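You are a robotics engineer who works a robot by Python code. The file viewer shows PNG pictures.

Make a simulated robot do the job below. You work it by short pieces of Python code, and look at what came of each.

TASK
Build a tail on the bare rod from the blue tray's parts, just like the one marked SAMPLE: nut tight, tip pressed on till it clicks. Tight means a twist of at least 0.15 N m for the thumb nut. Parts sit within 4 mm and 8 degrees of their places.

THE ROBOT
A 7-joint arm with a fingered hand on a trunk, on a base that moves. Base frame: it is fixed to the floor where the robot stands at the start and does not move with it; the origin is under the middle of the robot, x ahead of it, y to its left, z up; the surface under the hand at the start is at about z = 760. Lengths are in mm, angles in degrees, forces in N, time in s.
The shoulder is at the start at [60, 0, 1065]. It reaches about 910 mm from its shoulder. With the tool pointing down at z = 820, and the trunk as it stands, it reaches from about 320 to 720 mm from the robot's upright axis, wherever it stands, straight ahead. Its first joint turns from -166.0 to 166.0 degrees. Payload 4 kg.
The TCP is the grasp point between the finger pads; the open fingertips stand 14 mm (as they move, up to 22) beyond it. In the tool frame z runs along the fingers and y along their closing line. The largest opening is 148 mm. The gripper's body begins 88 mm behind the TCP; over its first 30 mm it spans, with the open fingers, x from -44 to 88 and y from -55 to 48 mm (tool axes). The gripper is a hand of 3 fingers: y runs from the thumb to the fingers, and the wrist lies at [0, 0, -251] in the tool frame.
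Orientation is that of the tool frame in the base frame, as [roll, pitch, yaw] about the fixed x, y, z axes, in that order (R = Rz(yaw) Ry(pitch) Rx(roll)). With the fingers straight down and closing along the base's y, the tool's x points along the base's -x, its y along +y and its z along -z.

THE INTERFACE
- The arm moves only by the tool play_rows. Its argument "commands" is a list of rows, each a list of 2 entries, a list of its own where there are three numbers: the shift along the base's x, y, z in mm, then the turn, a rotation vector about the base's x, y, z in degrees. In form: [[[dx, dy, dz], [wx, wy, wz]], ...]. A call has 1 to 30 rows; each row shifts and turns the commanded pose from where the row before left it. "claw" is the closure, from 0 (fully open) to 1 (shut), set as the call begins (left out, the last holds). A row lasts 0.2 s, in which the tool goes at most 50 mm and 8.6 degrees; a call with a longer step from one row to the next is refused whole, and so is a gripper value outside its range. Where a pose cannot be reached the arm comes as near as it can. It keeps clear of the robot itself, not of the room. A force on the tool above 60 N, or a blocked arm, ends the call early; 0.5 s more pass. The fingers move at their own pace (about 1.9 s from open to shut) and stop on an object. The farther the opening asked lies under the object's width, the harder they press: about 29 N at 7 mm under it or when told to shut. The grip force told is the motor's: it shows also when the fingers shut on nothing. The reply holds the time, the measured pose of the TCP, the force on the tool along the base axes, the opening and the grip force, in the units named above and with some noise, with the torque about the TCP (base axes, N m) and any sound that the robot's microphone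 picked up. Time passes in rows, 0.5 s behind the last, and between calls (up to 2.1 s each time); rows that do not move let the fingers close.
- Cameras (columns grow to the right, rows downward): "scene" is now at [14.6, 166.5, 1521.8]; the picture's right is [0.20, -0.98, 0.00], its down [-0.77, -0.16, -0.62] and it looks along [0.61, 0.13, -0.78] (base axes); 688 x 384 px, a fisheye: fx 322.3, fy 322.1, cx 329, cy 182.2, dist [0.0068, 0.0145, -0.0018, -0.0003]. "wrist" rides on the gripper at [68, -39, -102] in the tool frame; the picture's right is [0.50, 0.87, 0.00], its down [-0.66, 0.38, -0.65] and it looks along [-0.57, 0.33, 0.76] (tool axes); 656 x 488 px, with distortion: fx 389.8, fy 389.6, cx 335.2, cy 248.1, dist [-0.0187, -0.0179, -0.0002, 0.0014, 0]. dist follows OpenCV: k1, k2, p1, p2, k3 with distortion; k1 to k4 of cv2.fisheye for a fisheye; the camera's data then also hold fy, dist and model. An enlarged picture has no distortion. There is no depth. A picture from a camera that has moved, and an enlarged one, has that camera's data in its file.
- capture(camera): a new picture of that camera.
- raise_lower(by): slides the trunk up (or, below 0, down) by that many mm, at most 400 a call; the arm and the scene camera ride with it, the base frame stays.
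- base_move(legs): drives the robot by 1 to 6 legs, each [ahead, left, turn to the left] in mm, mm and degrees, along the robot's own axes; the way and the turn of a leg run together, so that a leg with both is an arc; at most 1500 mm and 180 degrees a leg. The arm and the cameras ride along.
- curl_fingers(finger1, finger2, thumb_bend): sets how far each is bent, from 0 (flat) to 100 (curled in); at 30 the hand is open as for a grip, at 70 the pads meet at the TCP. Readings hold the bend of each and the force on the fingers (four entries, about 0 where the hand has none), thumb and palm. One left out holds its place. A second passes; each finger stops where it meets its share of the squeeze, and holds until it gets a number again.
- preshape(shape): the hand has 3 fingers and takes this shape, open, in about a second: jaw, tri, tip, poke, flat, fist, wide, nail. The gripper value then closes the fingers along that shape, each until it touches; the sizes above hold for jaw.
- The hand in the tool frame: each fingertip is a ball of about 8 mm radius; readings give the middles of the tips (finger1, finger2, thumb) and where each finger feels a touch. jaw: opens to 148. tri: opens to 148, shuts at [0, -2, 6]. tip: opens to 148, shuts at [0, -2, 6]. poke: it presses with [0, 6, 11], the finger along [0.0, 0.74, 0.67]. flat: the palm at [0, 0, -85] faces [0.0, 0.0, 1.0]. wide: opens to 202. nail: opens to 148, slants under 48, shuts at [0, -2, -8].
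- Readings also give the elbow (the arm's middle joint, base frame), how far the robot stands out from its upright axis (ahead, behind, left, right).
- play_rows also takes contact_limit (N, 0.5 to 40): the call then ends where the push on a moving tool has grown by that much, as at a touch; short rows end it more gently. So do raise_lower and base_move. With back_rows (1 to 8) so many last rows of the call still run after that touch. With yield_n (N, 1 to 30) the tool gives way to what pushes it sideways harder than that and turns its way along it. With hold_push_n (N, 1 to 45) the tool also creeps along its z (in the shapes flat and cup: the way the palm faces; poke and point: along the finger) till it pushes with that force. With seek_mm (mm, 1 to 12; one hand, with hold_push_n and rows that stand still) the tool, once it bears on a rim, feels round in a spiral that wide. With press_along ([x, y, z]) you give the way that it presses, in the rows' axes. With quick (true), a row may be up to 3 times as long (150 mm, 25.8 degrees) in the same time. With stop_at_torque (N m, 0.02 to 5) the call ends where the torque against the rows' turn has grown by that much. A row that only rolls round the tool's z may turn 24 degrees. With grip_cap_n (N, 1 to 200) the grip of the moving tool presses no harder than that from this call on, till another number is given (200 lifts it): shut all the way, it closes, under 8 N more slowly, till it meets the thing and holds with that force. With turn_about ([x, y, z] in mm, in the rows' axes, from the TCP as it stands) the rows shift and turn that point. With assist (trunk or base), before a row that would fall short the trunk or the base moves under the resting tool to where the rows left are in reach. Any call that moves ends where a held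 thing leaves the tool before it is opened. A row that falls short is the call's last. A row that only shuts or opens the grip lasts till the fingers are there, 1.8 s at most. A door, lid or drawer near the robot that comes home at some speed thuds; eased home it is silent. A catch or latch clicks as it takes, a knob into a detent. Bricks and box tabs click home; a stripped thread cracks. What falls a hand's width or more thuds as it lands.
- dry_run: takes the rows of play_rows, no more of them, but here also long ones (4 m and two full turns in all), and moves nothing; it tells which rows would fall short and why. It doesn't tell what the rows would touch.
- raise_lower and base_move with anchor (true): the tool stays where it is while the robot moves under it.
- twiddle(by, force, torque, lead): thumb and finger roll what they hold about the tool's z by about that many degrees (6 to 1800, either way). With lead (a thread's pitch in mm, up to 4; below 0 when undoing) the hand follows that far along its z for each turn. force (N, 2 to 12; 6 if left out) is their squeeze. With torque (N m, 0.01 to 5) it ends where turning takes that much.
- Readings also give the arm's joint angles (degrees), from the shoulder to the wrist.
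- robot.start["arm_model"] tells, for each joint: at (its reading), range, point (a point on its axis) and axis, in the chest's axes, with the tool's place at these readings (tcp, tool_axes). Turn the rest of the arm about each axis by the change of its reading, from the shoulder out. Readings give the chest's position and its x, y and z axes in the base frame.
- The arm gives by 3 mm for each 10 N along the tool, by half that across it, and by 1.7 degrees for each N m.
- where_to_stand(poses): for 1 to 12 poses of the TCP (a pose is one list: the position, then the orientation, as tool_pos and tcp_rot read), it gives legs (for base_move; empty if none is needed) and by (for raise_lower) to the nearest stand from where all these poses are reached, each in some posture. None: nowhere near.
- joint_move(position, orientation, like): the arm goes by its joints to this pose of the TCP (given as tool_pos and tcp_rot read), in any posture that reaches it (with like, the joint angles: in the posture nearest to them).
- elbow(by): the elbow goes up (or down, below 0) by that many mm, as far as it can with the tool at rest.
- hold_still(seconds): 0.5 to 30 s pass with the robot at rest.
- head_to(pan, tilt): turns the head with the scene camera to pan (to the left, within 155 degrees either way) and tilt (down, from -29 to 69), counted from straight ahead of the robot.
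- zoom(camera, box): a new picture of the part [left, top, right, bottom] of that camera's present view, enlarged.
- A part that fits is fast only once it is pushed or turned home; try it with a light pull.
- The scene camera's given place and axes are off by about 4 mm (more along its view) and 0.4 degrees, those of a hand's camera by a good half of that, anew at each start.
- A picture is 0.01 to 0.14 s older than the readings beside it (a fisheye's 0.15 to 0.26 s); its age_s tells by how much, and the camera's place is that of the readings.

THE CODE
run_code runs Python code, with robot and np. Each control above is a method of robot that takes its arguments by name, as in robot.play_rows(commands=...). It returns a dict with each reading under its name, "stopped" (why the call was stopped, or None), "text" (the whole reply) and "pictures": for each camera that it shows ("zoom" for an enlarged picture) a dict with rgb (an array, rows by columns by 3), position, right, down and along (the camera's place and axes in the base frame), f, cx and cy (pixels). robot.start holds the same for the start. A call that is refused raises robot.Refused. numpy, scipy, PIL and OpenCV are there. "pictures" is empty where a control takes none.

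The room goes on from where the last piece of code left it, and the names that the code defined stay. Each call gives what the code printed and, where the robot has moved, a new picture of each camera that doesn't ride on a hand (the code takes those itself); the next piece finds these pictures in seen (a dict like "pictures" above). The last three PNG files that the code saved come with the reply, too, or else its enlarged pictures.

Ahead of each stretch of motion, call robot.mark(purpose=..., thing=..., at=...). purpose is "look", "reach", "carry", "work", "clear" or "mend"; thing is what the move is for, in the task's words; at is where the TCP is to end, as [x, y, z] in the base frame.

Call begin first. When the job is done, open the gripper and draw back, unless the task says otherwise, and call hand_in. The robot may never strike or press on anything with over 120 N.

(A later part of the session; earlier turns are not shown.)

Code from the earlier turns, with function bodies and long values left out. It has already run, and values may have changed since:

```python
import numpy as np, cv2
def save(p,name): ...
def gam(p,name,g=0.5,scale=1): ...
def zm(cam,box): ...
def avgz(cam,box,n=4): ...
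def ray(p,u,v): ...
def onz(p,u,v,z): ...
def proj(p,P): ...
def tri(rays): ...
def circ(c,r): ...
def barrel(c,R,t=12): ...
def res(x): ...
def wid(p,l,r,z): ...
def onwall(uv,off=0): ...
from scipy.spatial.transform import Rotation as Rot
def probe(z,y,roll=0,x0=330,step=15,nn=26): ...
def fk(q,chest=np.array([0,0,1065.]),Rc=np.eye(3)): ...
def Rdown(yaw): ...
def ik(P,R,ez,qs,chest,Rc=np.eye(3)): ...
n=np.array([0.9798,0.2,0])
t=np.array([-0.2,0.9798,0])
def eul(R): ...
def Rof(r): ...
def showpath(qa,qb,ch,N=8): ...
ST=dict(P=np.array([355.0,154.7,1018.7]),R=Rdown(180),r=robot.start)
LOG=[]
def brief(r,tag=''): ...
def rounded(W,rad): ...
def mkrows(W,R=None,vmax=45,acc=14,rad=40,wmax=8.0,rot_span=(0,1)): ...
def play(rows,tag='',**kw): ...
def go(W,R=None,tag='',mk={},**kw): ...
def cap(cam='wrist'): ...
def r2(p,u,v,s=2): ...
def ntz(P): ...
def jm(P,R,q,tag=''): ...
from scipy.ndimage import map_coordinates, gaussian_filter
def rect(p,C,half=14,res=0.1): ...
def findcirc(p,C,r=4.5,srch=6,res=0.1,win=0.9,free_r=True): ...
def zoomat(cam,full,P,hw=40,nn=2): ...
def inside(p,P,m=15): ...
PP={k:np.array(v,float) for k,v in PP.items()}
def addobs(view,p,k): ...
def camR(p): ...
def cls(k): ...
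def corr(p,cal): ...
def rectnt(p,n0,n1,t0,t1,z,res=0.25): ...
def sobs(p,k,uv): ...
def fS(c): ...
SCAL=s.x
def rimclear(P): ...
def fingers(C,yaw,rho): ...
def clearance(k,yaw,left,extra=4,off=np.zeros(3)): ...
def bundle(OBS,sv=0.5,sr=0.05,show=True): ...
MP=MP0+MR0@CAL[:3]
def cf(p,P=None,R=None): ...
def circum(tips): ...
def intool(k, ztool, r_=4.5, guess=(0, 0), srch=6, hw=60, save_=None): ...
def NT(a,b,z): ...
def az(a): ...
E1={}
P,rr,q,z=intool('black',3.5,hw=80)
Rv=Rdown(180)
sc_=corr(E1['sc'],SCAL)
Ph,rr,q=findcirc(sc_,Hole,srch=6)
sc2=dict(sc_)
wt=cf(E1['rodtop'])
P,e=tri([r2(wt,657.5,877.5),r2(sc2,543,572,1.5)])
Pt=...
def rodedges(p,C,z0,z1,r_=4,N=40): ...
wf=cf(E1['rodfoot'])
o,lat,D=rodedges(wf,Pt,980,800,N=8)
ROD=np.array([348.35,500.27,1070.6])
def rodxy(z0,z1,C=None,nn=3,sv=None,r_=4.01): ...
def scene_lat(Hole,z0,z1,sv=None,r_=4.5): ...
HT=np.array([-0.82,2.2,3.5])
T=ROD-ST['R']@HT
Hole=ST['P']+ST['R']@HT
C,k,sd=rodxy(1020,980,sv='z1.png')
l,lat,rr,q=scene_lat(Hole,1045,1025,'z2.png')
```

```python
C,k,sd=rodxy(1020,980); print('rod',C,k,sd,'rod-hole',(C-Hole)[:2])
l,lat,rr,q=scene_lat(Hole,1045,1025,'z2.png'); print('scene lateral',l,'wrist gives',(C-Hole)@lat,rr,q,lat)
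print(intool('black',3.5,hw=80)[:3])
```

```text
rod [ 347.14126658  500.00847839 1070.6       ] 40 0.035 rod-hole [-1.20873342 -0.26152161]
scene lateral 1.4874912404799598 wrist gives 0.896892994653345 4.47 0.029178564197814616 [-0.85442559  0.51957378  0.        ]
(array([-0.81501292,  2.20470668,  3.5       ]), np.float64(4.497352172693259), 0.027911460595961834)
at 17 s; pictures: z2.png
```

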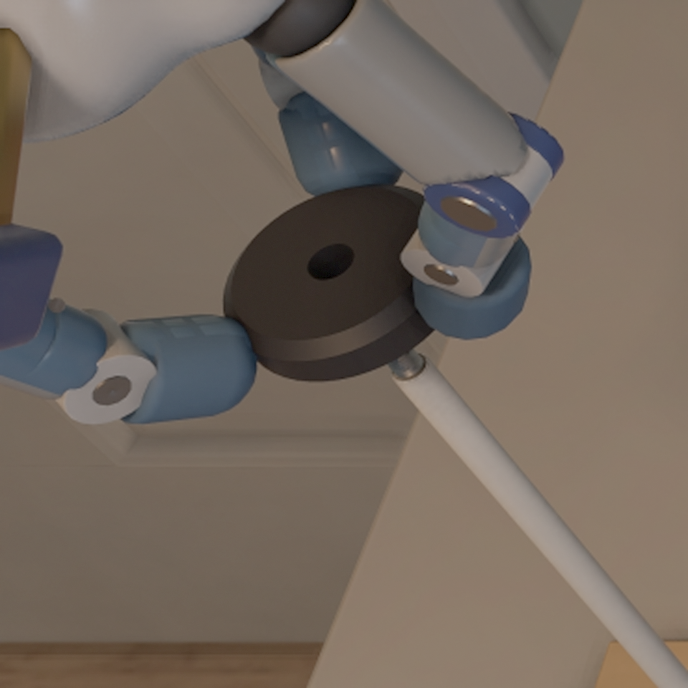

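```python
rows=[[[-1.3,-0.1,-2],[0,0,0]]]+[[[0,0,-3],[0,0,0]]]*6
r=play(rows,'stud',contact_limit=2.5); print(r['finger forces'],r['wrist_torque'])
P,rr,q,z=intool('black',3.5,hw=55,save_='z1.png',guess=HT[:2],srch=1.5); print(P,rr,q)
Hole=ST['P']+ST['R']@HT
C,k,sd=rodxy(1000,960); print('rod',C,k,sd,'rod-hole',(C-Hole)[:2])
Pt,rr,q=findcirc(z,Rdown(180)@np.array([HT[0],HT[1],1.0]),r=2.0,srch=2,res=0.05,win=0.4); print(Rdown(180).T@Pt,rr,q)
```

```text
stud t 19.0 pos [347.1, 498.3, 1072.0] cmd [346.2, 498.0, 1072.0] rot [-179.8, 0.0, -179.8] F [0.2, 0.0, -0.1] gap 37.5 grip 7.6 elb n,t,z 392 106 1245 chest z 1065.3   
[6.0, 6.3, 0.0, 0.1, 6.3, 0.0] [-0.01, -0.01, 0.02]
[0.04322943 1.48283001 3.5       ] 4.26044498598563 0.24848973010521114
rod [ 346.461156    499.44473597 1070.6       ] 40 0.035 rod-hole [-0.588844   -0.72526403]
[-0.8277306   1.49652977  1.        ] 2.024736280069202 0.01096864437072842
at 19 s; pictures: scene, z1.png
```

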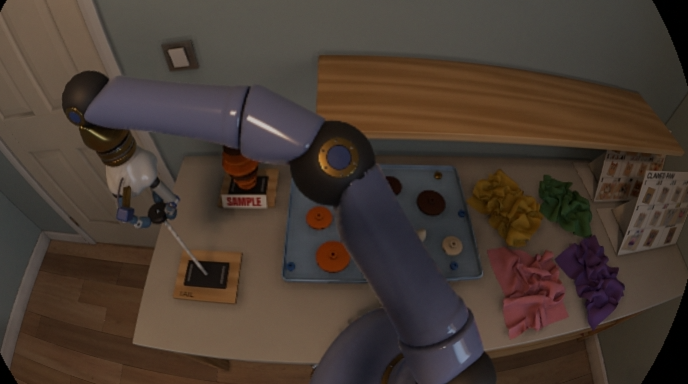

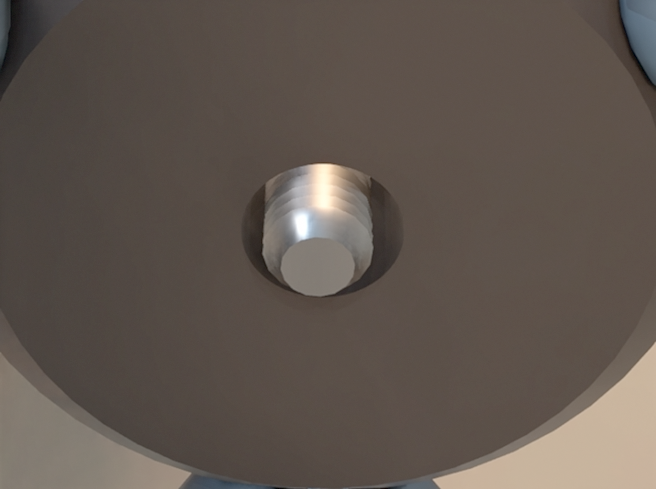

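```python
rows=[[[-0.3,-0.55,-2],[0,0,0]]]+[[[0,0,-2.5],[0,0,0]]]*4+[[[0,0,-5],[0,0,0]]]*12+[[[0,0,-4],[0,0,0]]]
r=play(rows,'slide',contact_limit=3); print(r['finger forces'],r['wrist_torque'])
gam(cap(),'z1.png',0.7,1.3)
Hole=ST['P']+ST['R']@HT
C,k,sd=rodxy(930,890); print('rod',C,k,sd,'rod-hole',(C-Hole)[:2])
```

```text
slide t 23.0 pos [345.8, 496.7, 996.1] cmd [345.9, 497.4, 996.0] rot [-179.8, 0.0, -179.8] F [0.1, 0.1, -0.3] gap 38.6 grip 6.8 elb n,t,z 417 95 1223 chest z 1065.6   
[5.5, 6.3, 0.0, 0.1, 6.7, 0.0] [0.03, -0.02, 0.01]
rod [ 346.72246308  498.98703821 1070.6       ] 40 0.016 rod-hole [-0.02753692 -0.63296179]
at 23 s; pictures: scene, z1.png
```

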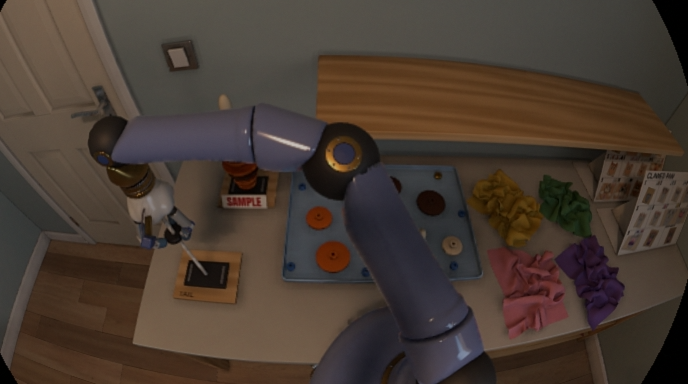

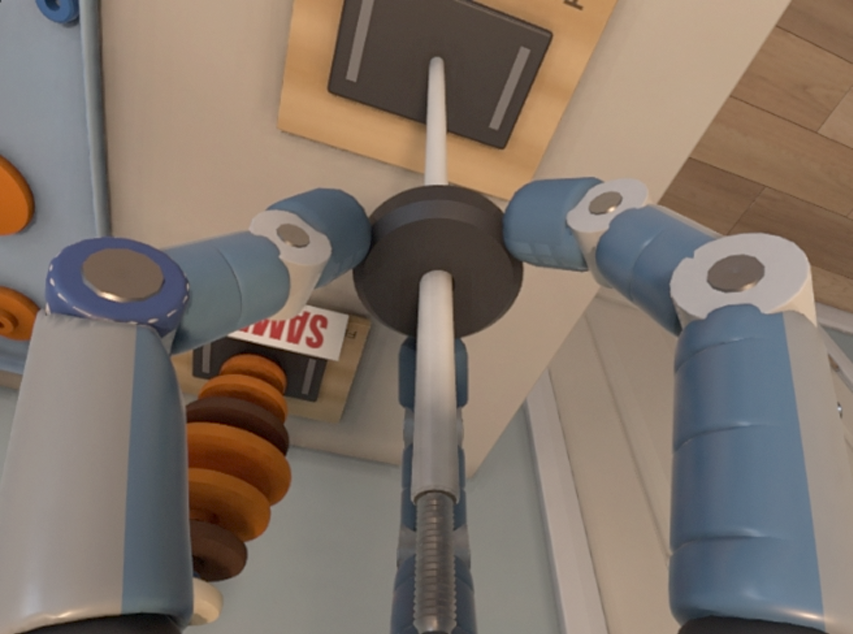

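```python
ROD=np.array([346.8,499.6,1070.6])
def claw_for(g): return float(np.clip(1-(g+1)/148,0,1))
Z0=[[0,0,0],[0,0,0]]
robot.mark(purpose='clear',thing='black ring',at=[346,497,1100])
r=play([Z0]*2,'release',claw=claw_for(66)); print(r['text'])
gam(cap(),'z1.png',0.7,1.3)
stage=NT(512,150,808)
robot.mark(purpose='reach',thing='small orange disc',at=[*PP['oS'][:2].round(),779])
W=[[ST['P'][0],ST['P'][1],1112],NT(455,320,1105),NT(480,190,900),stage]
rows=mkrows(W,Rdown(184),rad=[22,70,70],rot_span=(0.3,1)); print(len(rows))
r=play(rows,'stage'); print(r['joint angles'],r['fingertips'])
gam(cap(),'z2.png',0.7,1.3)
```

```text
release t 24.6 pos [345.7, 496.9, 996.3] cmd [345.9, 497.4, 996.0] rot [-179.8, 0.0, -179.8] F [0.0, 0.3, -0.2] gap 65.3 grip 0.0 elb n,t,z 417 95 1223 chest z 1065.6   SOUND ['thud']
t: 24.6
tool_pos: [345.7, 496.9, 996.3]
tcp_rot: [-179.8, 0.0, -179.8]
ft_force: [0.0, 0.3, -0.2]
mean force: [0.04, -0.12, -0.15]
wrist_torque: [0.0, 0.01, -0.03]
finger_gap: 65.3
gripper_force: 0.0
shape: jaw
bend: [52.0, 52.0, 52.0]
finger forces: [0.0, 0.1, 0.0, 0.1, 0.1, 0.0]
fingertips: [[34.7, 20.4, 5.9], [-36.2, 20.3, 6.4], [0.0, -41.3, 6.5]]
joint angles: [-36.5, 60.8, 78.8, 69.3, -58.9, 90.8, 13.0]
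elbow: [389.9, 176.6, 1222.8]
joints allow a turn about the tool's z of: [170.0, -190.0]
trunk travel left (down, up): [-500.0, 90.0]
robot x, y, heading: [110.4, -28.5, -0.2]
stands out: [356.0, 327.0, 576.0, 293.0]
chest position: [111.3, -30.7, 1065.6]
chest axes: [[1.0, 0.0, 0.0], [0.0, 1.0, -0.0002], [0.0, 0.0002, 1.0]]
head pan, tilt: [11.7, 51.7]
heard: thud
15
stage t 28.1 pos [472.1, 247.6, 808.2] cmd [471.7, 249.4, 808.0] rot [-179.9, -0.3, -176.0] F [-0.2, 0.3, 0.1] gap 65.5 grip 0.0 elb n,t,z 469 -150 1182 chest z 1065.4   
[10.4, 68.2, 73.4, 116.2, -76.0, 66.3, 5.6] [[35.6, 20.2, 6.2], [-36.0, 20.6, 4.5], [0.0, -41.3, 6.5]]
at 28 s; pictures: scene, z1.png, z2.png
```

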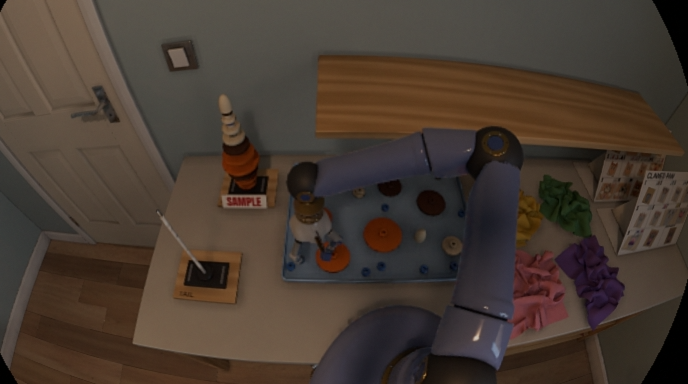

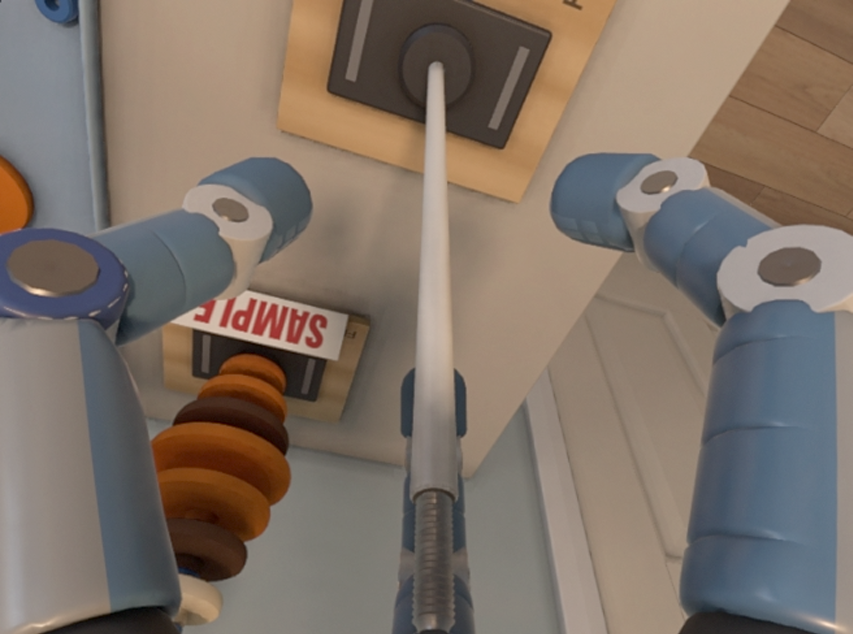

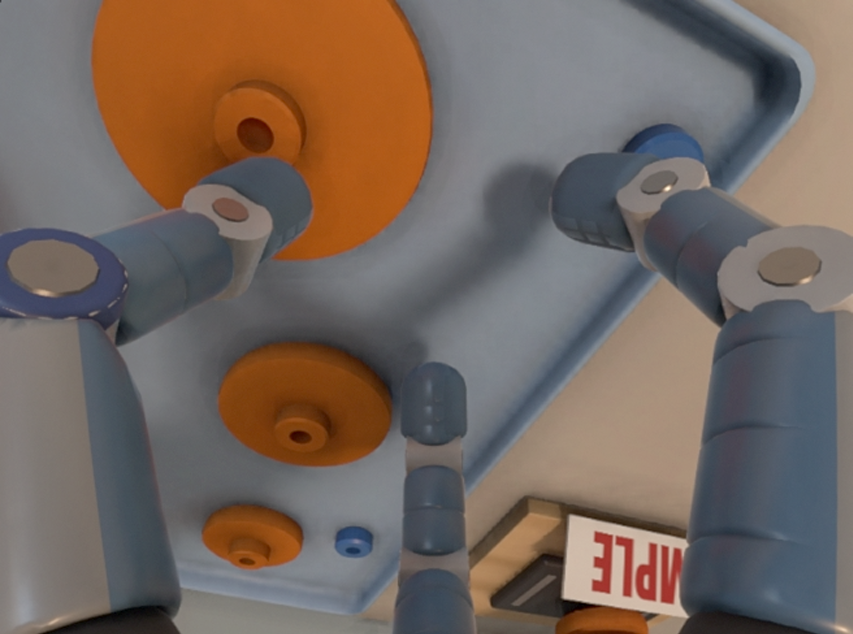

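```python
def swivel(q):
    p,r_,pts,_=fk(np.array(q,float)); S,E,Wr=pts[1],pts[3],pts[5]; u=(Wr-S)/np.linalg.norm(Wr-S)
    up=np.array([0,0,1.])-u[2]*u; up/=np.linalg.norm(up); e=E-S-((E-S)@u)*u
    return np.degrees(np.arctan2(e@np.cross(u,up),e@up))
for tag,rd,Pc in LOG: print(tag,rd['joint angles'],round(swivel(rd['joint angles'])))
def simik(q,P0,R0_,rows,ch,wts=np.ones(7),sub=6):
    q=np.array(q,float); p,R,_,_=fk(q,ch); out=[]
    for d,w in rows:
        for s_ in range(sub):
            p=p+np.array(d)/sub; R=Rot.from_rotvec(np.array(w)/sub,degrees=True).as_matrix()@R
            for it in range(2):
                pp,rr_,pts,axs=fk(q,ch); J=np.vstack([np.cross(axs,pp-pts).T/1000,axs.T])
                e=np.r_[(p-pp)/1000,Rot.from_matrix(R@rr_.T).as_rotvec()]; Wi=np.diag(1/wts)
                q=q+np.degrees(Wi@J.T@np.linalg.solve(J@Wi@J.T+1e-6*np.eye(6),e))
        out.append(q.copy())
    return np.array(out)
CH=np.array([111.3,-29.8,1065.])
qs_=simik(LOG[-2][1]['joint angles'],None,None,rows,CH); print('sim',qs_[-1].round(1),'real',LOG[-1][1]['joint angles'])
i=[k for k,l in enumerate(LOG) if l[0]=='over'][0]
print('sim',simik(LOG[i][1]['joint angles'],None,None,[[[-1.6,-.6,-96],[0,0,0]]],CH,sub=20)[-1].round(1),'real',LOG[i+2][1]['joint angles'])
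```

```text
look [-25.2, 0.3, 20.3, 127.2, -27.9, 38.5, 7.5] 0
pre [8.4, 85.9, 93.8, 111.8, -84.8, 92.0, 31.7] 89
base [8.3, 85.8, 93.7, 111.7, -84.7, 91.9, 31.6] 89
hover [8.1, 89.9, 88.6, 108.7, -90.2, 88.9, -4.3] 89
down [6.7, 90.8, 86.2, 107.6, -91.9, 86.8, -3.9] 88
grip [7.5, 90.7, 86.1, 108.3, -91.8, 86.7, -4.0] 88
carry [-46.7, 54.7, 78.4, 44.0, -56.9, 107.8, 2.1] 65
over [-42.2, 54.8, 79.0, 54.1, -55.2, 102.3, 6.5] 64
stud [-40.4, 56.5, 80.6, 58.0, -56.7, 100.2, 8.5] 65
slide [-36.5, 60.8, 78.8, 69.4, -58.9, 90.9, 13.0] 64
release [-36.5, 60.8, 78.8, 69.3, -58.9, 90.8, 13.0] 64
stage [10.4, 68.2, 73.4, 116.2, -76.0, 66.3, 5.6] 63
sim [ 10.3  68.3  73.5 116.3 -76.4  66.4   5.9] real [10.4, 68.2, 73.4, 116.2, -76.0, 66.3, 5.6]
sim [-36.5  59.8  77.4  69.7 -57.5  89.9  12.6] real [-36.5, 60.8, 78.8, 69.4, -58.9, 90.9, 13.0]
at 28 s; pictures: none, as the robot has not moved
```

```python
def boxdist(P,lo,hi):
    Q=np.stack([P@n,P@t,P[:,2]],1); return np.linalg.norm(np.maximum(np.maximum(lo-Q,Q-hi),0),axis=1)
def shelfclear(q,ch=CH):
    p,R,pts,_=fk(q,ch); s_=np.linspace(0,1,14)[:,None]
    P=np.vstack([pts[3]+(pts[5]-pts[3])*s_,pts[5]+(p-pts[5])*s_*0.65]); rad=np.r_[np.interp(s_[:,0],[0,.1,.45,.85,1],[48,42,43,33,35]),np.interp(s_[:,0],[0,.5,1],[35,42,52])]
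    d=np.minimum(boxdist(P,np.array([588,-1000,1101]),np.array([880,135,1120])),boxdist(P,np.array([677,24,1096]),np.array([880,47,1101])))
    return (d-rad).min()
robot.mark(purpose='reach',thing='small orange disc',at=[*PP['oS'][:2].round(),779])
r=robot.elbow(by=-165); brief(r,'elbow'); print(r['joint angles'],swivel(r['joint angles']))
hov=np.r_[PP['oS'][:2],800]
rows=mkrows([NT(580,160,804),NT(660,160,803),hov],Rdown(184),vmax=36,rad=40)
qs_=simik(r['joint angles'],None,None,rows,np.array(r['chest position']))
print([round(shelfclear(q)) for q in qs_],[round(fk(q,CH)[2][3,2]) for q in qs_])
```

```text
elbow t 29.4 pos [472.2, 247.1, 808.1] cmd [471.7, 249.4, 808.0] rot [-179.9, -0.3, -176.0] F [-0.6, 1.4, 0.1] gap 65.5 grip 0.0 elb n,t,z 482 -173 1021 chest z 1062.8   
[13.7, 97.0, 94.0, 116.2, -94.2, 96.7, 8.1] 98.03785458821406
[43, 27, 14, 12, 12, 12, 10, 10, 9] [1027, 1028, 1031, 1033, 1037, 1039, 1042, 1044, 1045]
at 29 s; pictures: scene
```

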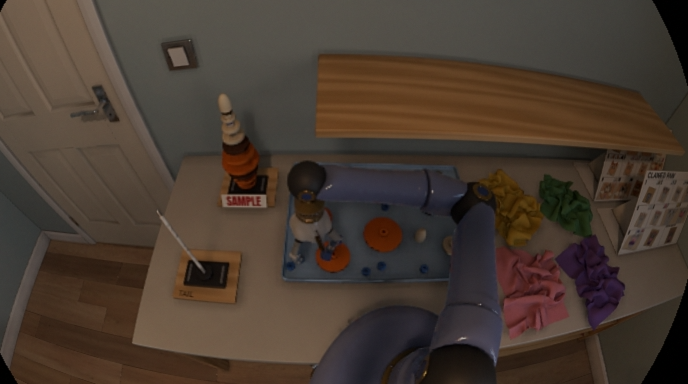

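```python
rows=mkrows([NT(560,138,800),NT(680,136,799),np.r_[PP['oS'][:2],798]],Rdown(184),vmax=34,acc=11,rad=30)
r=play(rows,'hover'); print(r['joint angles'],shelfclear(np.array(r['joint angles']),np.array(r['chest position'])))
HTOP={'disc':20.,'sp':10.,'black':12.,'nut':10.}
FLOOR=764.8
def see(k,sv=None,r_=4.5,srch=6):
    full=cf(cap()); C=np.r_[PP[k][:2],FLOOR+HTOP[cls(k)]]; z=cf(zoomat('wrist',full,C,60))
    if sv: gam(full,sv,0.7)
    P,rr,q=findcirc(z,C,r_,srch); cam=z['position']; P2=cam+(P-cam)*r_/rr
    print(k,'seen',P.round(2),'r',round(rr,3),'q',round(q,3),'by size',P2.round(1),'was',PP[k].round(1)); return P,P2,q
P,P2,q=see('oS','z1.png')
```

```text
hover t 31.8 pos [699.9, 276.3, 797.1] cmd [699.6, 276.0, 798.0] rot [-179.8, -0.3, -176.0] F [-0.8, 0.0, -0.1] gap 65.5 grip 0.0 elb n,t,z 502 -85 1048 chest z 1065.5   
[-1.5, 93.2, 92.4, 58.1, -93.7, 90.6, -34.5] 9.92579359891851
oS seen [698.43 276.61 784.8 ] r 4.49 q 0.005 by size [698.6 276.7 784.5] was [699.6 276.  785.2]
at 32 s; pictures: scene, z1.png
```

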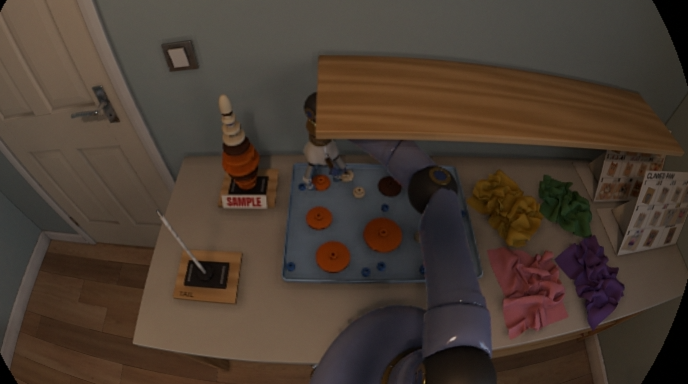

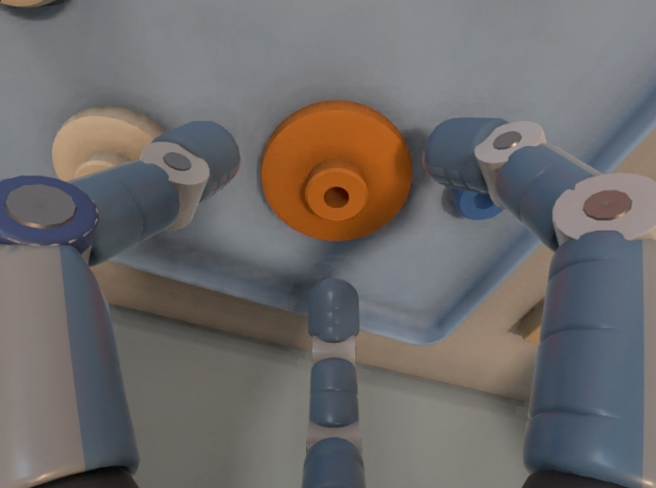

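```python
ZG=779.7
def grip(capn=8,nrows=3):
    r=play([Z0]*nrows,'grip',claw=1.0,grip_cap_n=capn); print('  ff',r['finger forces'],'meanF',r.get('mean force'),'touch',r.get('touch')); return r
def holepos(k,sv=None,zt=None,r_=4.5,guess=(0,0),srch=6):
    zt=15.3-HTOP[cls(k)] if zt is None else zt
    P,rr,q,z=intool(k,zt,r_=r_,guess=guess,srch=srch,hw=60,save_=sv); P2=MP+(P-MP)*r_/rr
    print('  hole in tool',P.round(2),'r',round(rr,3),'q',round(q,3),'by size',P2.round(2)); return P2,q
r=go([[P2[0],P2[1],792],[P2[0],P2[1],ZG]],tag='down',mk=dict(vmax=9,acc=5,rad=4))
r=grip(8)
HT,q=holepos('oS'); gam(cap(),'z1.png',0.7)
```

```text
down t 32.8 pos [698.4, 275.8, 780.1] cmd [698.6, 276.7, 779.7] rot [-179.9, -0.2, -176.1] F [0.2, -0.8, -0.3] gap 65.6 grip 0.1 elb n,t,z 498 -87 1040 chest z 1065.6   
grip t 34.3 pos [698.4, 275.3, 779.1] cmd [698.6, 276.7, 779.7] rot [-179.9, -0.3, -176.1] F [0.5, -0.3, 1.5] gap 51.0 grip 7.7 elb n,t,z 498 -87 1040 chest z 1065.5   
  ff [7.4, 7.7, 0.0, 0.1, 7.0, 0.0] meanF [0.03, 0.0, 0.79] touch [[22.8, 13.5, 6.0], [-24.7, 14.5, 6.3], [1.4, -26.6, 5.8]]
  hole in tool [-2.49  1.93 -4.7 ] r 4.539 q 0.005 by size [-1.89  1.59 -5.53]
at 34 s; pictures: scene, z1.png
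```

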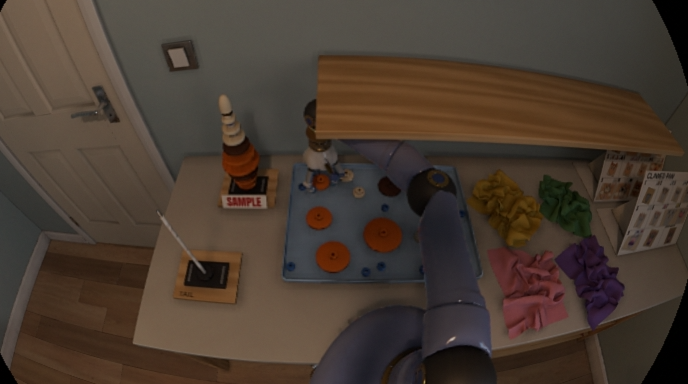

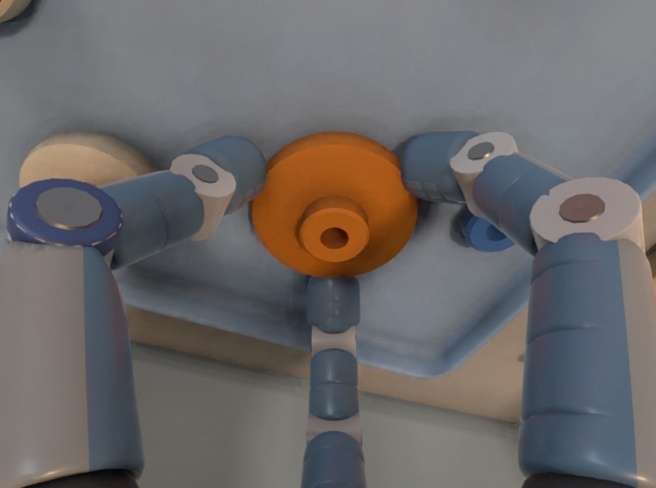

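```python
RR=Rdown(180)
def check(rows,verbose=True):
    r=ST['r']; ch=np.array(r['chest position']); qs_=simik(r['joint angles'],None,None,rows,ch,sub=4)
    c=[shelfclear(q,ch) for q in qs_]
    dr=robot.dry_run(commands=rows)
    if verbose: print('  rows',len(rows),'min shelf clearance',round(min(c),1),'|',dr['text'].split('\n')[0][:200])
    return min(c),dr['text'].startswith('every row')
def carry_rows(HT,exitpts=(),zlift=803,zh=1092,R=None):
    R=RR if R is None else R
    T=ROD-R@HT; P=ST['P']
    if len(exitpts):
        W=[[P[0],P[1],zlift]]+[NT(a,b,zlift) for a,b in exitpts]; rad=[10]+[40]*(len(exitpts)-1)+[32]
        last=exitpts[-1]
    else:
        W=[[P[0],P[1],840]]; rad=[35]; last=(P@n,P@t)
    W+=[NT(min(last[0],500)-15,last[1]+(300-last[1])*0.45,980),NT(452,325,zh+22),[T[0],T[1],zh+20],[T[0],T[1],zh]]; rad+=[90,60,14]
    return mkrows2(W,R,rad)
def mkrows2(W,R,rad,vmax=46,acc=15,alat=16,wmax=8.0,rot_span=(0.15,0.9)):
    # rows along a rounded path, slower in tight bends
    C=rounded([ST['P']]+list(W),rad); keep=np.r_[True,np.linalg.norm(np.diff(C,axis=0),axis=1)>1e-6]; C=C[keep]
    s_=np.r_[0,np.cumsum(np.linalg.norm(np.diff(C,axis=0),axis=1))]; L=s_[-1]
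    u=np.linspace(0,L,int(L)+2); Q=np.stack([np.interp(u,s_,C[:,j]) for j in range(3)],1); h=u[1]
    d1=gaussian_filter(np.gradient(Q,h,axis=0),(2.5,0),mode='nearest'); kap=np.linalg.norm(np.gradient(d1,h,axis=0),axis=1)
    rv=np.zeros(3) if R is None else Rot.from_matrix(R@ST['R'].T).as_rotvec(degrees=True); A=np.linalg.norm(rv)
    v=np.minimum(vmax,np.sqrt(alat/np.maximum(kap,1e-6))); 
    if A>1e-3:
        inr=(u/L>=rot_span[0]-.05)&(u/L<=rot_span[1]+.05); v[inr]=np.minimum(v[inr],wmax*L*(rot_span[1]-rot_span[0])/A)
    v[0]=v[-1]=3
    for i in range(1,len(v)): v[i]=min(v[i],np.sqrt(v[i-1]**2+2*acc*h))
    for i in range(len(v)-2,-1,-1): v[i]=min(v[i],np.sqrt(v[i+1]**2+2*acc*h))
    tt=np.r_[0,np.cumsum(2*h/(v[1:]+v[:-1]))]; N=int(np.ceil(tt[-1])); uu=np.interp(np.linspace(0,tt[-1],N+1),tt,u)
    Pts=np.stack([np.interp(uu,u,Q[:,j]) for j in range(3)],1); w=np.clip((uu/L-rot_span[0])/(rot_span[1]-rot_span[0]),0,1)
    return [[(Pts[i+1]-Pts[i]).tolist(),(rv*(w[i+1]-w[i])).tolist()] for i in range(N)]
rows=carry_rows(HT,[(640,150),(512,160)]); c,ok=check(rows); print([round(np.linalg.norm(x[0])) for x in rows])
assert ok and c>4
robot.mark(purpose='carry',thing='small orange disc',at=[347,499,996])
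r=play(rows,'carry'); print(r['joint angles'],swivel(r['joint angles']),r['finger forces'])
HT,q=holepos('oS'); gam(cap(),'z1.png',0.7)
Hole=ST['P']+ST['R']@HT
C,k,sd=rodxy(980,930); print('rod',C,k,sd,'rod-hole',(C-Hole)[:2])
l,lat,rr,q=scene_lat(Hole,1040,1020,'z2.png'); print('scene lateral',l,'wrist gives',(C-Hole)@lat,rr,q)
```

```text
rows 22 min shelf clearance 6.4 | every row is in reach
[10, 13, 18, 32, 44, 45, 42, 29, 21, 29, 42, 45, 45, 45, 45, 44, 37, 33, 33, 23, 13, 10]
carry t 39.1 pos [344.3, 498.5, 1090.5] cmd [344.9, 498.0, 1092.0] rot [180.0, -0.1, -179.8] F [-0.2, 0.3, -0.2] gap 49.9 grip 8.0 elb n,t,z 385 109 1253 chest z 1064.1   
[-42.5, 55.2, 79.7, 54.1, -55.7, 102.5, 7.0] 64.4680655195179 [7.0, 7.0, 0.1, 0.1, 6.8, 0.0]
  hole in tool [-2.55  1.9  -4.7 ] r 4.537 q 0.002 by size [-2.    1.58 -5.47]
rod [ 347.67396845  498.27974869 1070.6       ] 40 0.015 rod-hole [ 0.76447609 -1.30705481]
scene lateral -0.609583415884655 wrist gives -1.3322052420689248 4.45 0.029672028844566434
at 39 s; pictures: scene, z1.png, z2.png
```

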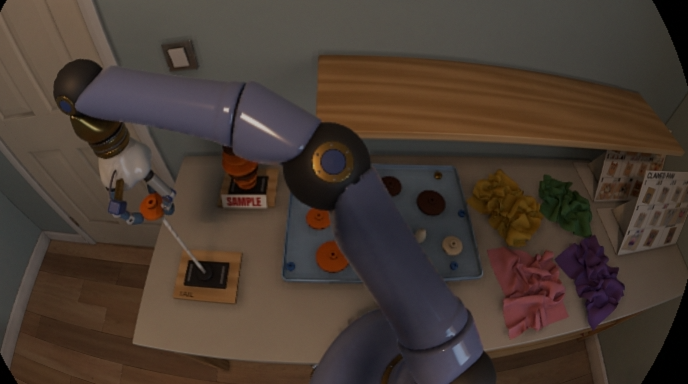

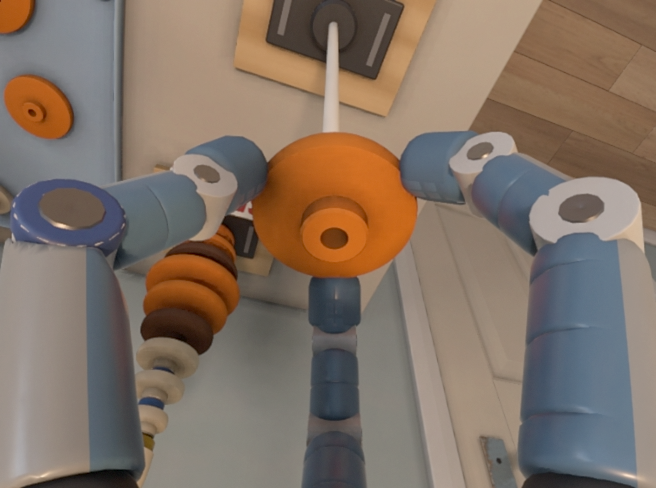

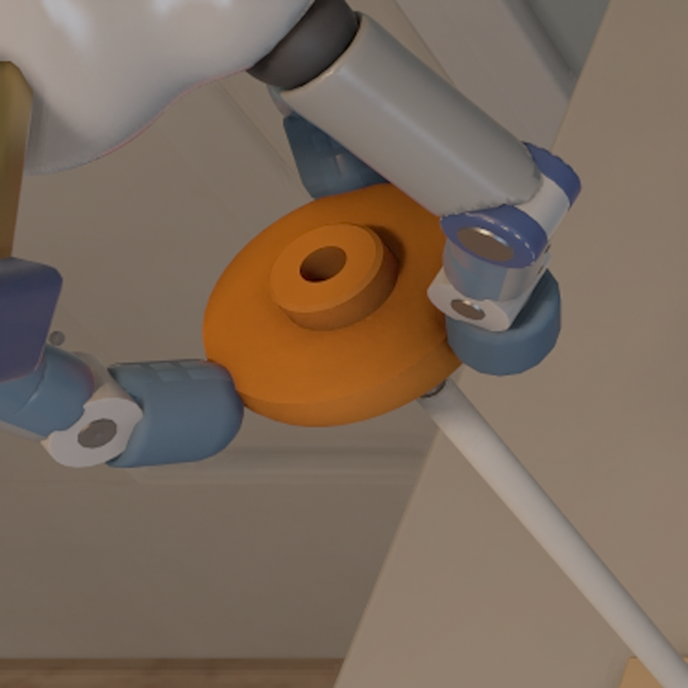

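```python
def insert(dxy,zend=996,lim=4,tag='slide'):
    z=ST['P'][2]; rows=[[[float(dxy[0]),float(dxy[1]),-2],[0,0,0]]]; rem=z-2-zend; k=int(np.ceil(rem/5)); rows+=[[[0,0,-rem/k],[0,0,0]]]*k
    r=play(rows,tag,contact_limit=lim); print('  ff',r['finger forces'],'T',r['wrist_torque']); return r
r=insert([0.5,-0.95])
gam(cap(),'z1.png',0.7)
Hole=ST['P']+ST['R']@HT
C,k,sd=rodxy(900,860); print('rod',C,k,sd,'rod-hole',(C-Hole)[:2])
```

```text
slide t 41.2 pos [344.4, 497.6, 1067.4] cmd [344.4, 497.6, 1067.4] rot [180.0, -0.2, -179.8] F [0.1, 1.0, 1.7] gap 50.0 grip 7.6 elb n,t,z 391 104 1250 chest z 1064.1 STOP: stopped in row 8: the force on the tool changed by as much as was asked; the commanded pose now lies on the row's line, as far along as the tool got 
  ff [7.7, 7.5, 0.1, 0.0, 7.4, 0.0] T [-0.02, 0.0, 0.03]
rod [ 345.58739     499.01777327 1070.6       ] 40 0.011 rod-hole [-0.81483479 -0.16383153]
at 41 s; pictures: scene, z1.png
```

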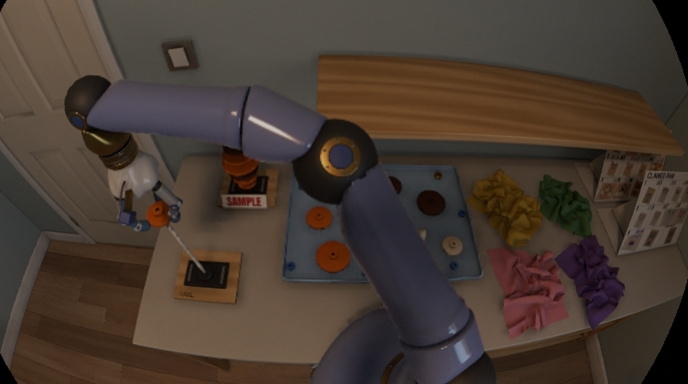

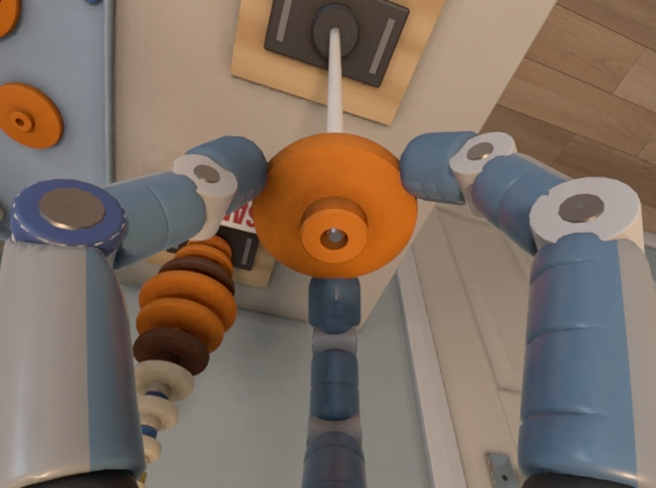

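```python
P,rr,q,z=intool('oS',HT[2],hw=55,save_='z1.png',guess=HT[:2],srch=1.0); print(P,rr,q)
gam(z,'z1.png',0.7,2)
Rv=Rdown(180)
print(findcirc(z,Rv@np.array([HT[0],HT[1],HT[2]]),r=10.0,srch=1,win=0.5))
for zt in (-4,-3):
    Pt,rr,q=findcirc(z,Rv@np.array([HT[0],HT[1],zt]),r=2.0,srch=2,res=0.05,win=0.4); print(Rv.T@Pt,rr,q)
l,lat,rr,q=scene_lat(Hole,1025,1005,'z2.png'); print('scene lateral',l,'wrist gives',(C-Hole)@lat,rr,q)
```

```text
[-2.28987419  1.69482227 -5.47357724] 4.520243865731071 0.0263245726897523
(array([2.28021024, 1.6971602 , 5.47357724]), np.float64(10.081656717495733), 0.038837233635142354)
[-2.26247876  2.19591129 -4.        ] 2.039482196852715 0.014959076108388203
[-2.96387005  2.59995756 -3.        ] 2.0598012567605557 0.011413883828035765
scene lateral 0.7277386926509389 wrist gives 0.6108708419346767 4.45 0.03066282021025213
at 41 s; pictures: z1.png, z2.png
```

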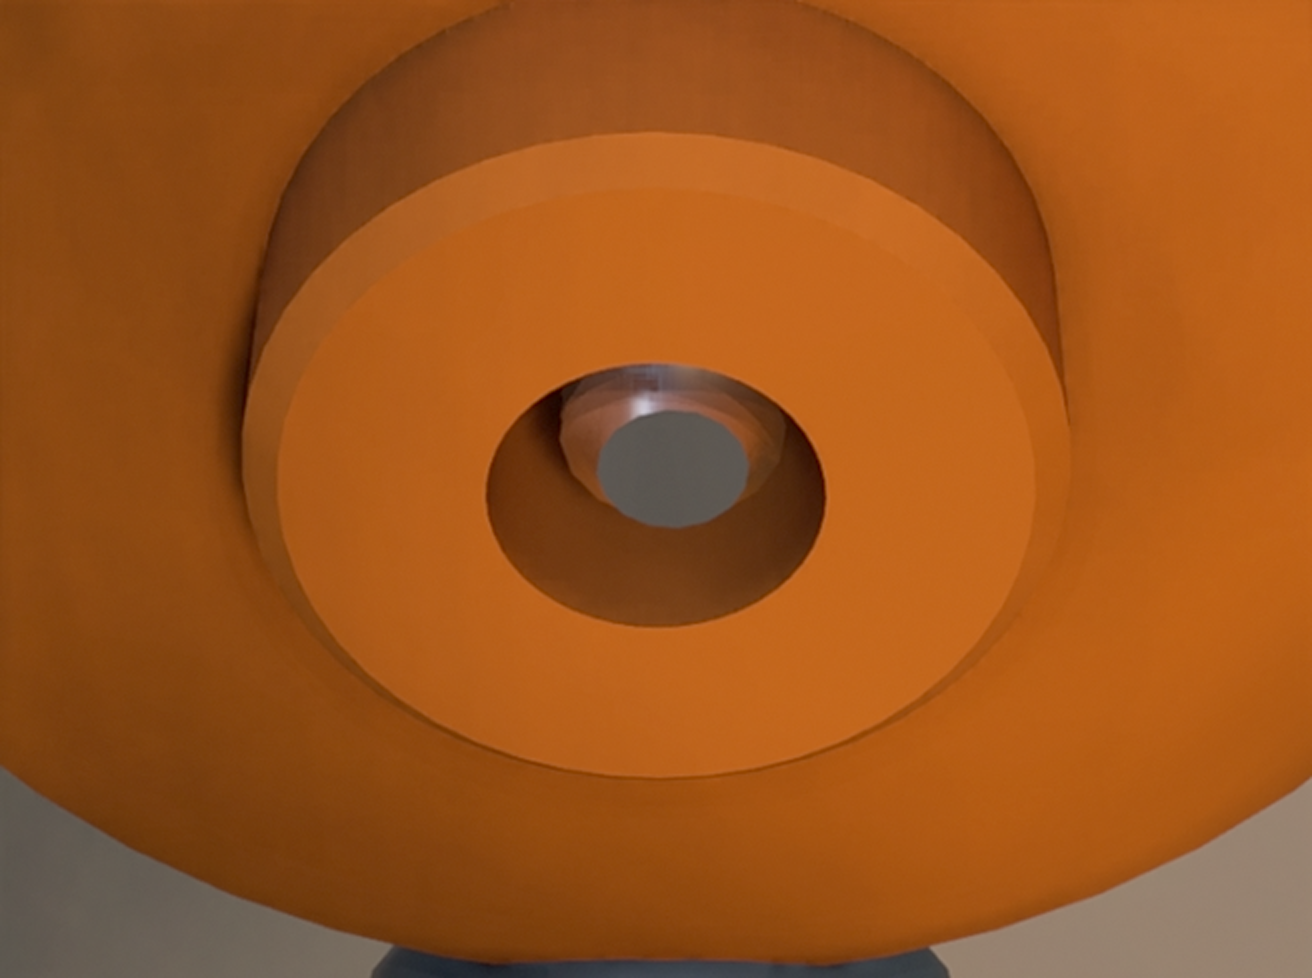

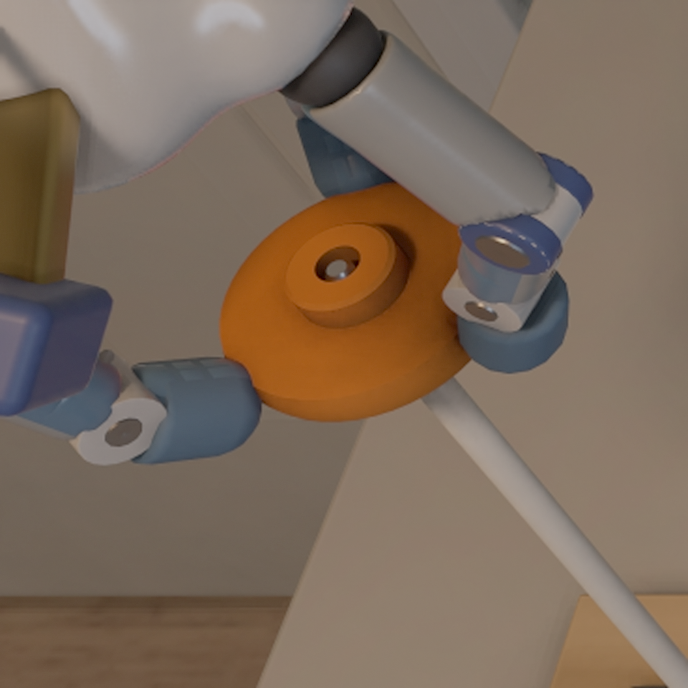

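```python
def insert(dxy,zend=996,lim=4,tag='slide',dz0=-2):
    z=ST['P'][2]; rows=[[[float(dxy[0]),float(dxy[1]),dz0],[0,0,0]]]; rem=z+dz0-zend
    if dz0>=0: rows+=[[[0,0,-2],[0,0,0]]]*2; rem-=4
    k=int(np.ceil(rem/5)); rows+=[[[0,0,-rem/k],[0,0,0]]]*k
    r=play(rows,tag,contact_limit=lim); print('  ff',r['finger forces'],'T',r['wrist_torque']); return r
r=insert([-0.85,-0.1],zend=997.5,dz0=0.3)
gam(cap(),'z1.png',0.7)
Hole=ST['P']+ST['R']@HT
C,k,sd=rodxy(890,850); print('rod',C,k,sd,'rod-hole',(C-Hole)[:2])
```

```text
slide t 42.5 pos [346.0, 496.0, 1066.5] cmd [346.0, 496.0, 1066.5] rot [180.0, -0.2, -179.8] F [-0.3, -1.1, 1.8] gap 50.3 grip 7.6 elb n,t,z 394 100 1251 chest z 1064.1 STOP: stopped in row 4: the force on the tool changed by as much as was asked; the commanded pose now lies on the row's line, as far along as the tool got 
  ff [7.2, 7.2, 0.0, 0.1, 7.7, 0.0] T [0.02, 0.0, -0.04]
rod [ 347.0918499   498.02169707 1070.6       ] 40 0.016 rod-hole [-0.91037489  0.44009227]
at 42 s; pictures: scene, z1.png
```

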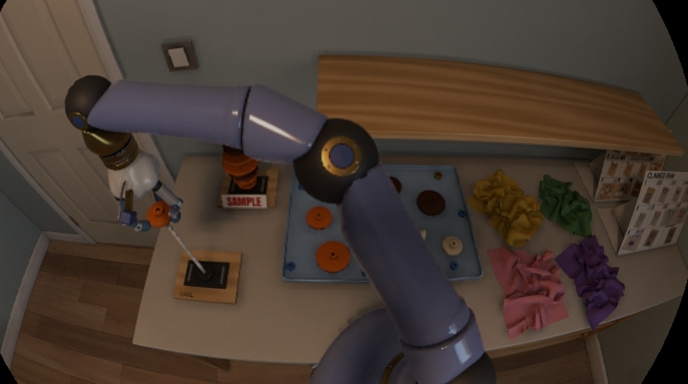

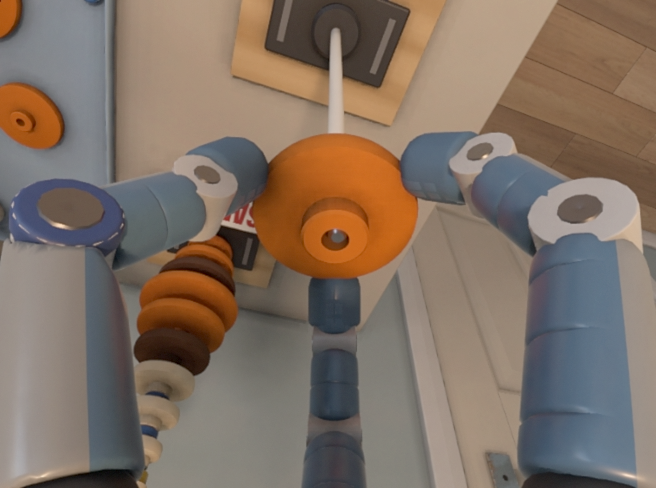

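```python
def studview(zt,guess,sv='z1.png',rflat=10.0):
    full=cap(); Rv=Rdown(180); f_=cf(full,np.zeros(3),Rv); C=Rv@np.array([guess[0],guess[1],zt])
    z=cf(zoomat('wrist',f_,C,55,3),np.zeros(3),Rv); gam(z,sv,0.7,1.5)
    P,rr,q=findcirc(z,C,rflat,1.5,win=0.5); H=MP+(Rv.T@P-MP)*rflat/rr
    return z,H,q
z,H,q=studview(-6.2,HT); print(H,q)
for zt in (-6.5,-5.5):
    Pt,rr,q=findcirc(z,Rv@np.array([H[0],H[1],zt]),r=2.0,srch=2,res=0.05,win=0.4); print(Rv.T@Pt,rr,q,(Rv.T@Pt-H))
for tag,rd,Pc in LOG[-3:]:
    print(tag,rd['joint angles'],rd['chest position'],fk(np.array(rd['joint angles']),np.array(rd['chest position']),np.array(rd['chest axes']).T)[0].round(1),rd['tool_pos'])
```

```text
[-1.94729036  1.88537775 -6.06132529] 0.011522627692405862
[-0.45355989  1.83655831 -6.5       ] 1.987718017501444 0.011090948737814577 [ 1.49373047 -0.04881944 -0.43867471]
[-1.15619405  2.25128526 -5.5       ] 2.009895524479862 0.013801536585721808 [0.79109631 0.36590751 0.56132529]
carry [-42.5, 55.2, 79.7, 54.1, -55.7, 102.5, 7.0] [111.4, -28.8, 1064.1] [ 344.   499.3 1090. ] [344.3, 498.5, 1090.5]
slide [-40.0, 55.8, 79.1, 59.4, -55.1, 98.6, 8.5] [111.4, -28.9, 1064.1] [ 345.3  497.6 1066.6] [344.4, 497.6, 1067.4]
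slide [-39.8, 55.7, 79.0, 59.6, -54.9, 98.5, 8.6] [111.4, -28.9, 1064.1] [ 345.9  496.8 1066.5] [346.0, 496.0, 1066.5]
at 42 s; pictures: z1.png
```

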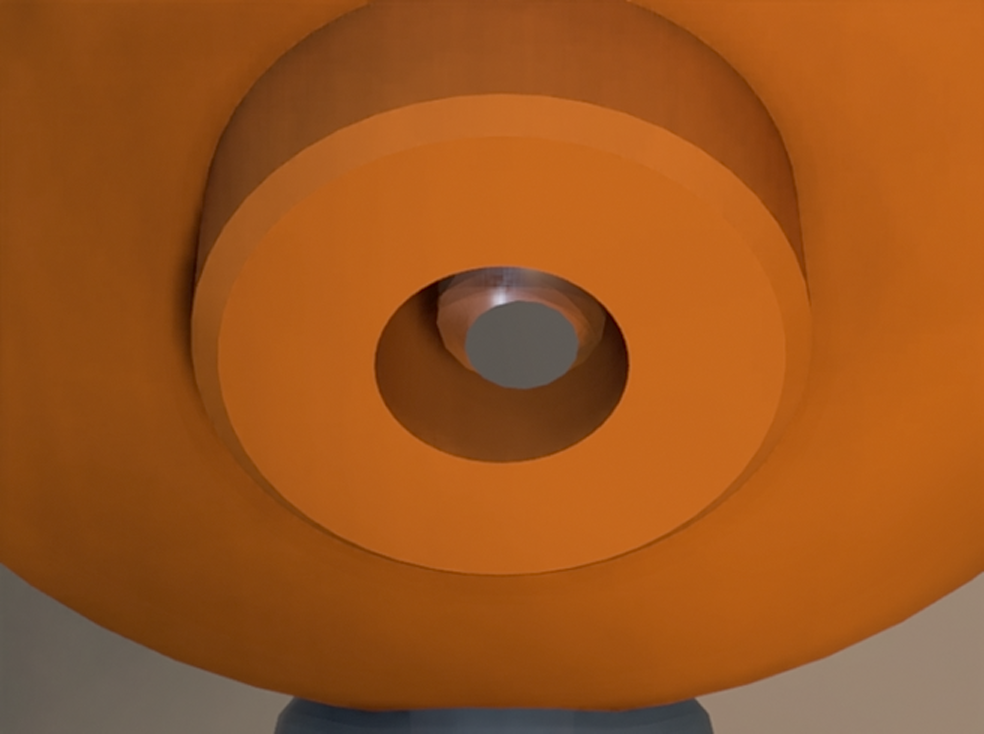

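```python
for tag,rd,Pc in LOG[3:]:
    p,R,_,_=fk(np.array(rd['joint angles']),np.array(rd['chest position']),np.array(rd['chest axes']).T)
    print(f"{tag:8s} t={rd['t']:5.1f}",'cmd',Pc.round(1),'fk-cmd',(p-Pc).round(1),'meas-cmd',(np.array(rd['tool_pos'])-Pc).round(1),'chest',rd['chest position'],'rot',rd['tcp_rot'],rd['joint angles'])
```

```text
hover    t=  8.7 cmd [485.7 281.7 800. ] fk-cmd [-0.2  0.4 -1.1] meas-cmd [-0.1  0.3 -2.2] chest [111.2, -29.7, 1057.6] rot [-179.7, -0.2, -165.0] [8.1, 89.9, 88.6, 108.7, -90.2, 88.9, -4.3]
down     t= 11.6 cmd [483.5 290.5 779. ] fk-cmd [ 0.5 -0.5  0.8] meas-cmd [0. 0. 0.] chest [111.1, -29.8, 1057.6] rot [-179.8, 0.1, -165.1] [6.7, 90.8, 86.2, 107.6, -91.9, 86.8, -3.9]
grip     t= 12.8 cmd [484.  286.  779.7] fk-cmd [ 0.3 -0.7 -0.2] meas-cmd [ 1.1 -0.7 -1.5] chest [111.2, -29.7, 1057.5] rot [-179.7, 0.0, -165.1] [7.5, 90.7, 86.1, 108.3, -91.8, 86.7, -4.0]
carry    t= 16.1 cmd [ 356.   501.7 1120. ] fk-cmd [-1.  -1.6 -0.6] meas-cmd [-1.6 -1.2 -0.2] chest [111.2, -29.5, 1064.9] rot [-179.7, -0.1, -179.8] [-46.7, 54.7, 78.4, 44.0, -56.9, 107.8, 2.1]
over     t= 17.3 cmd [ 347.5  498.1 1092. ] fk-cmd [ 0.2 -0.9 -0.6] meas-cmd [-0.7 -1.1 -1.3] chest [111.2, -29.4, 1064.8] rot [-179.8, 0.0, -179.8] [-42.2, 54.8, 79.0, 54.1, -55.2, 102.3, 6.5]
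stud     t= 19.0 cmd [ 346.2  498.  1072. ] fk-cmd [ 1.  -0.3  0.5] meas-cmd [0.9 0.3 0. ] chest [111.3, -29.4, 1065.3] rot [-179.8, 0.0, -179.8] [-40.4, 56.5, 80.6, 58.0, -56.7, 100.2, 8.5]
slide    t= 23.0 cmd [345.9 497.4 996. ] fk-cmd [-0.1 -1.6  0.1] meas-cmd [-0.1 -0.7  0.1] chest [111.3, -30.7, 1065.6] rot [-179.8, 0.0, -179.8] [-36.5, 60.8, 78.8, 69.4, -58.9, 90.9, 13.0]
release  t= 24.6 cmd [345.9 497.4 996. ] fk-cmd [ 0.3 -0.9  0.4] meas-cmd [-0.2 -0.5  0.3] chest [111.3, -30.7, 1065.6] rot [-179.8, 0.0, -179.8] [-36.5, 60.8, 78.8, 69.3, -58.9, 90.8, 13.0]
stage    t= 28.1 cmd [471.7 249.4 808. ] fk-cmd [ 0.3 -2.   0.1] meas-cmd [ 0.4 -1.8  0.2] chest [111.3, -30.7, 1065.4] rot [-179.9, -0.3, -176.0] [10.4, 68.2, 73.4, 116.2, -76.0, 66.3, 5.6]
elbow    t= 29.4 cmd [471.7 249.4 808. ] fk-cmd [-0.2 -1.4  0.5] meas-cmd [ 0.5 -2.3  0.1] chest [110.5, -29.6, 1062.8] rot [-179.9, -0.3, -176.0] [13.7, 97.0, 94.0, 116.2, -94.2, 96.7, 8.1]
hover    t= 31.8 cmd [699.6 276.  798. ] fk-cmd [ 1.4 -0.5 -1. ] meas-cmd [ 0.3  0.3 -0.9] chest [112.1, -29.6, 1065.5] rot [-179.8, -0.3, -176.0] [-1.5, 93.2, 92.4, 58.1, -93.7, 90.6, -34.5]
down     t= 32.8 cmd [698.6 276.7 779.7] fk-cmd [ 1.4 -1.3  0.2] meas-cmd [-0.2 -0.9  0.4] chest [112.0, -29.8, 1065.6] rot [-179.9, -0.2, -176.1] [-1.4, 94.3, 91.0, 58.4, -94.1, 88.8, -34.1]
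grip     t= 34.3 cmd [698.6 276.7 779.7] fk-cmd [ 1.6 -1.3 -0.9] meas-cmd [-0.2 -1.4 -0.6] chest [112.1, -29.7, 1065.5] rot [-179.9, -0.3, -176.1] [-1.4, 94.4, 91.0, 58.3, -94.1, 88.7, -34.2]
carry    t= 39.1 cmd [ 344.9  498.  1092. ] fk-cmd [-0.9  1.3 -2. ] meas-cmd [-0.6  0.5 -1.5] chest [111.4, -28.8, 1064.1] rot [180.0, -0.1, -179.8] [-42.5, 55.2, 79.7, 54.1, -55.7, 102.5, 7.0]
slide    t= 41.2 cmd [ 344.4  497.6 1067.4] fk-cmd [ 0.9  0.  -0.8] meas-cmd [0. 0. 0.] chest [111.4, -28.9, 1064.1] rot [180.0, -0.2, -179.8] [-40.0, 55.8, 79.1, 59.4, -55.1, 98.6, 8.5]
slide    t= 42.5 cmd [ 346.   496.  1066.5] fk-cmd [-0.1  0.8 -0. ] meas-cmd [0. 0. 0.] chest [111.4, -28.9, 1064.1] rot [180.0, -0.2, -179.8] [-39.8, 55.7, 79.0, 59.6, -54.9, 98.5, 8.6]
at 42 s; pictures: none, as the robot has not moved
```

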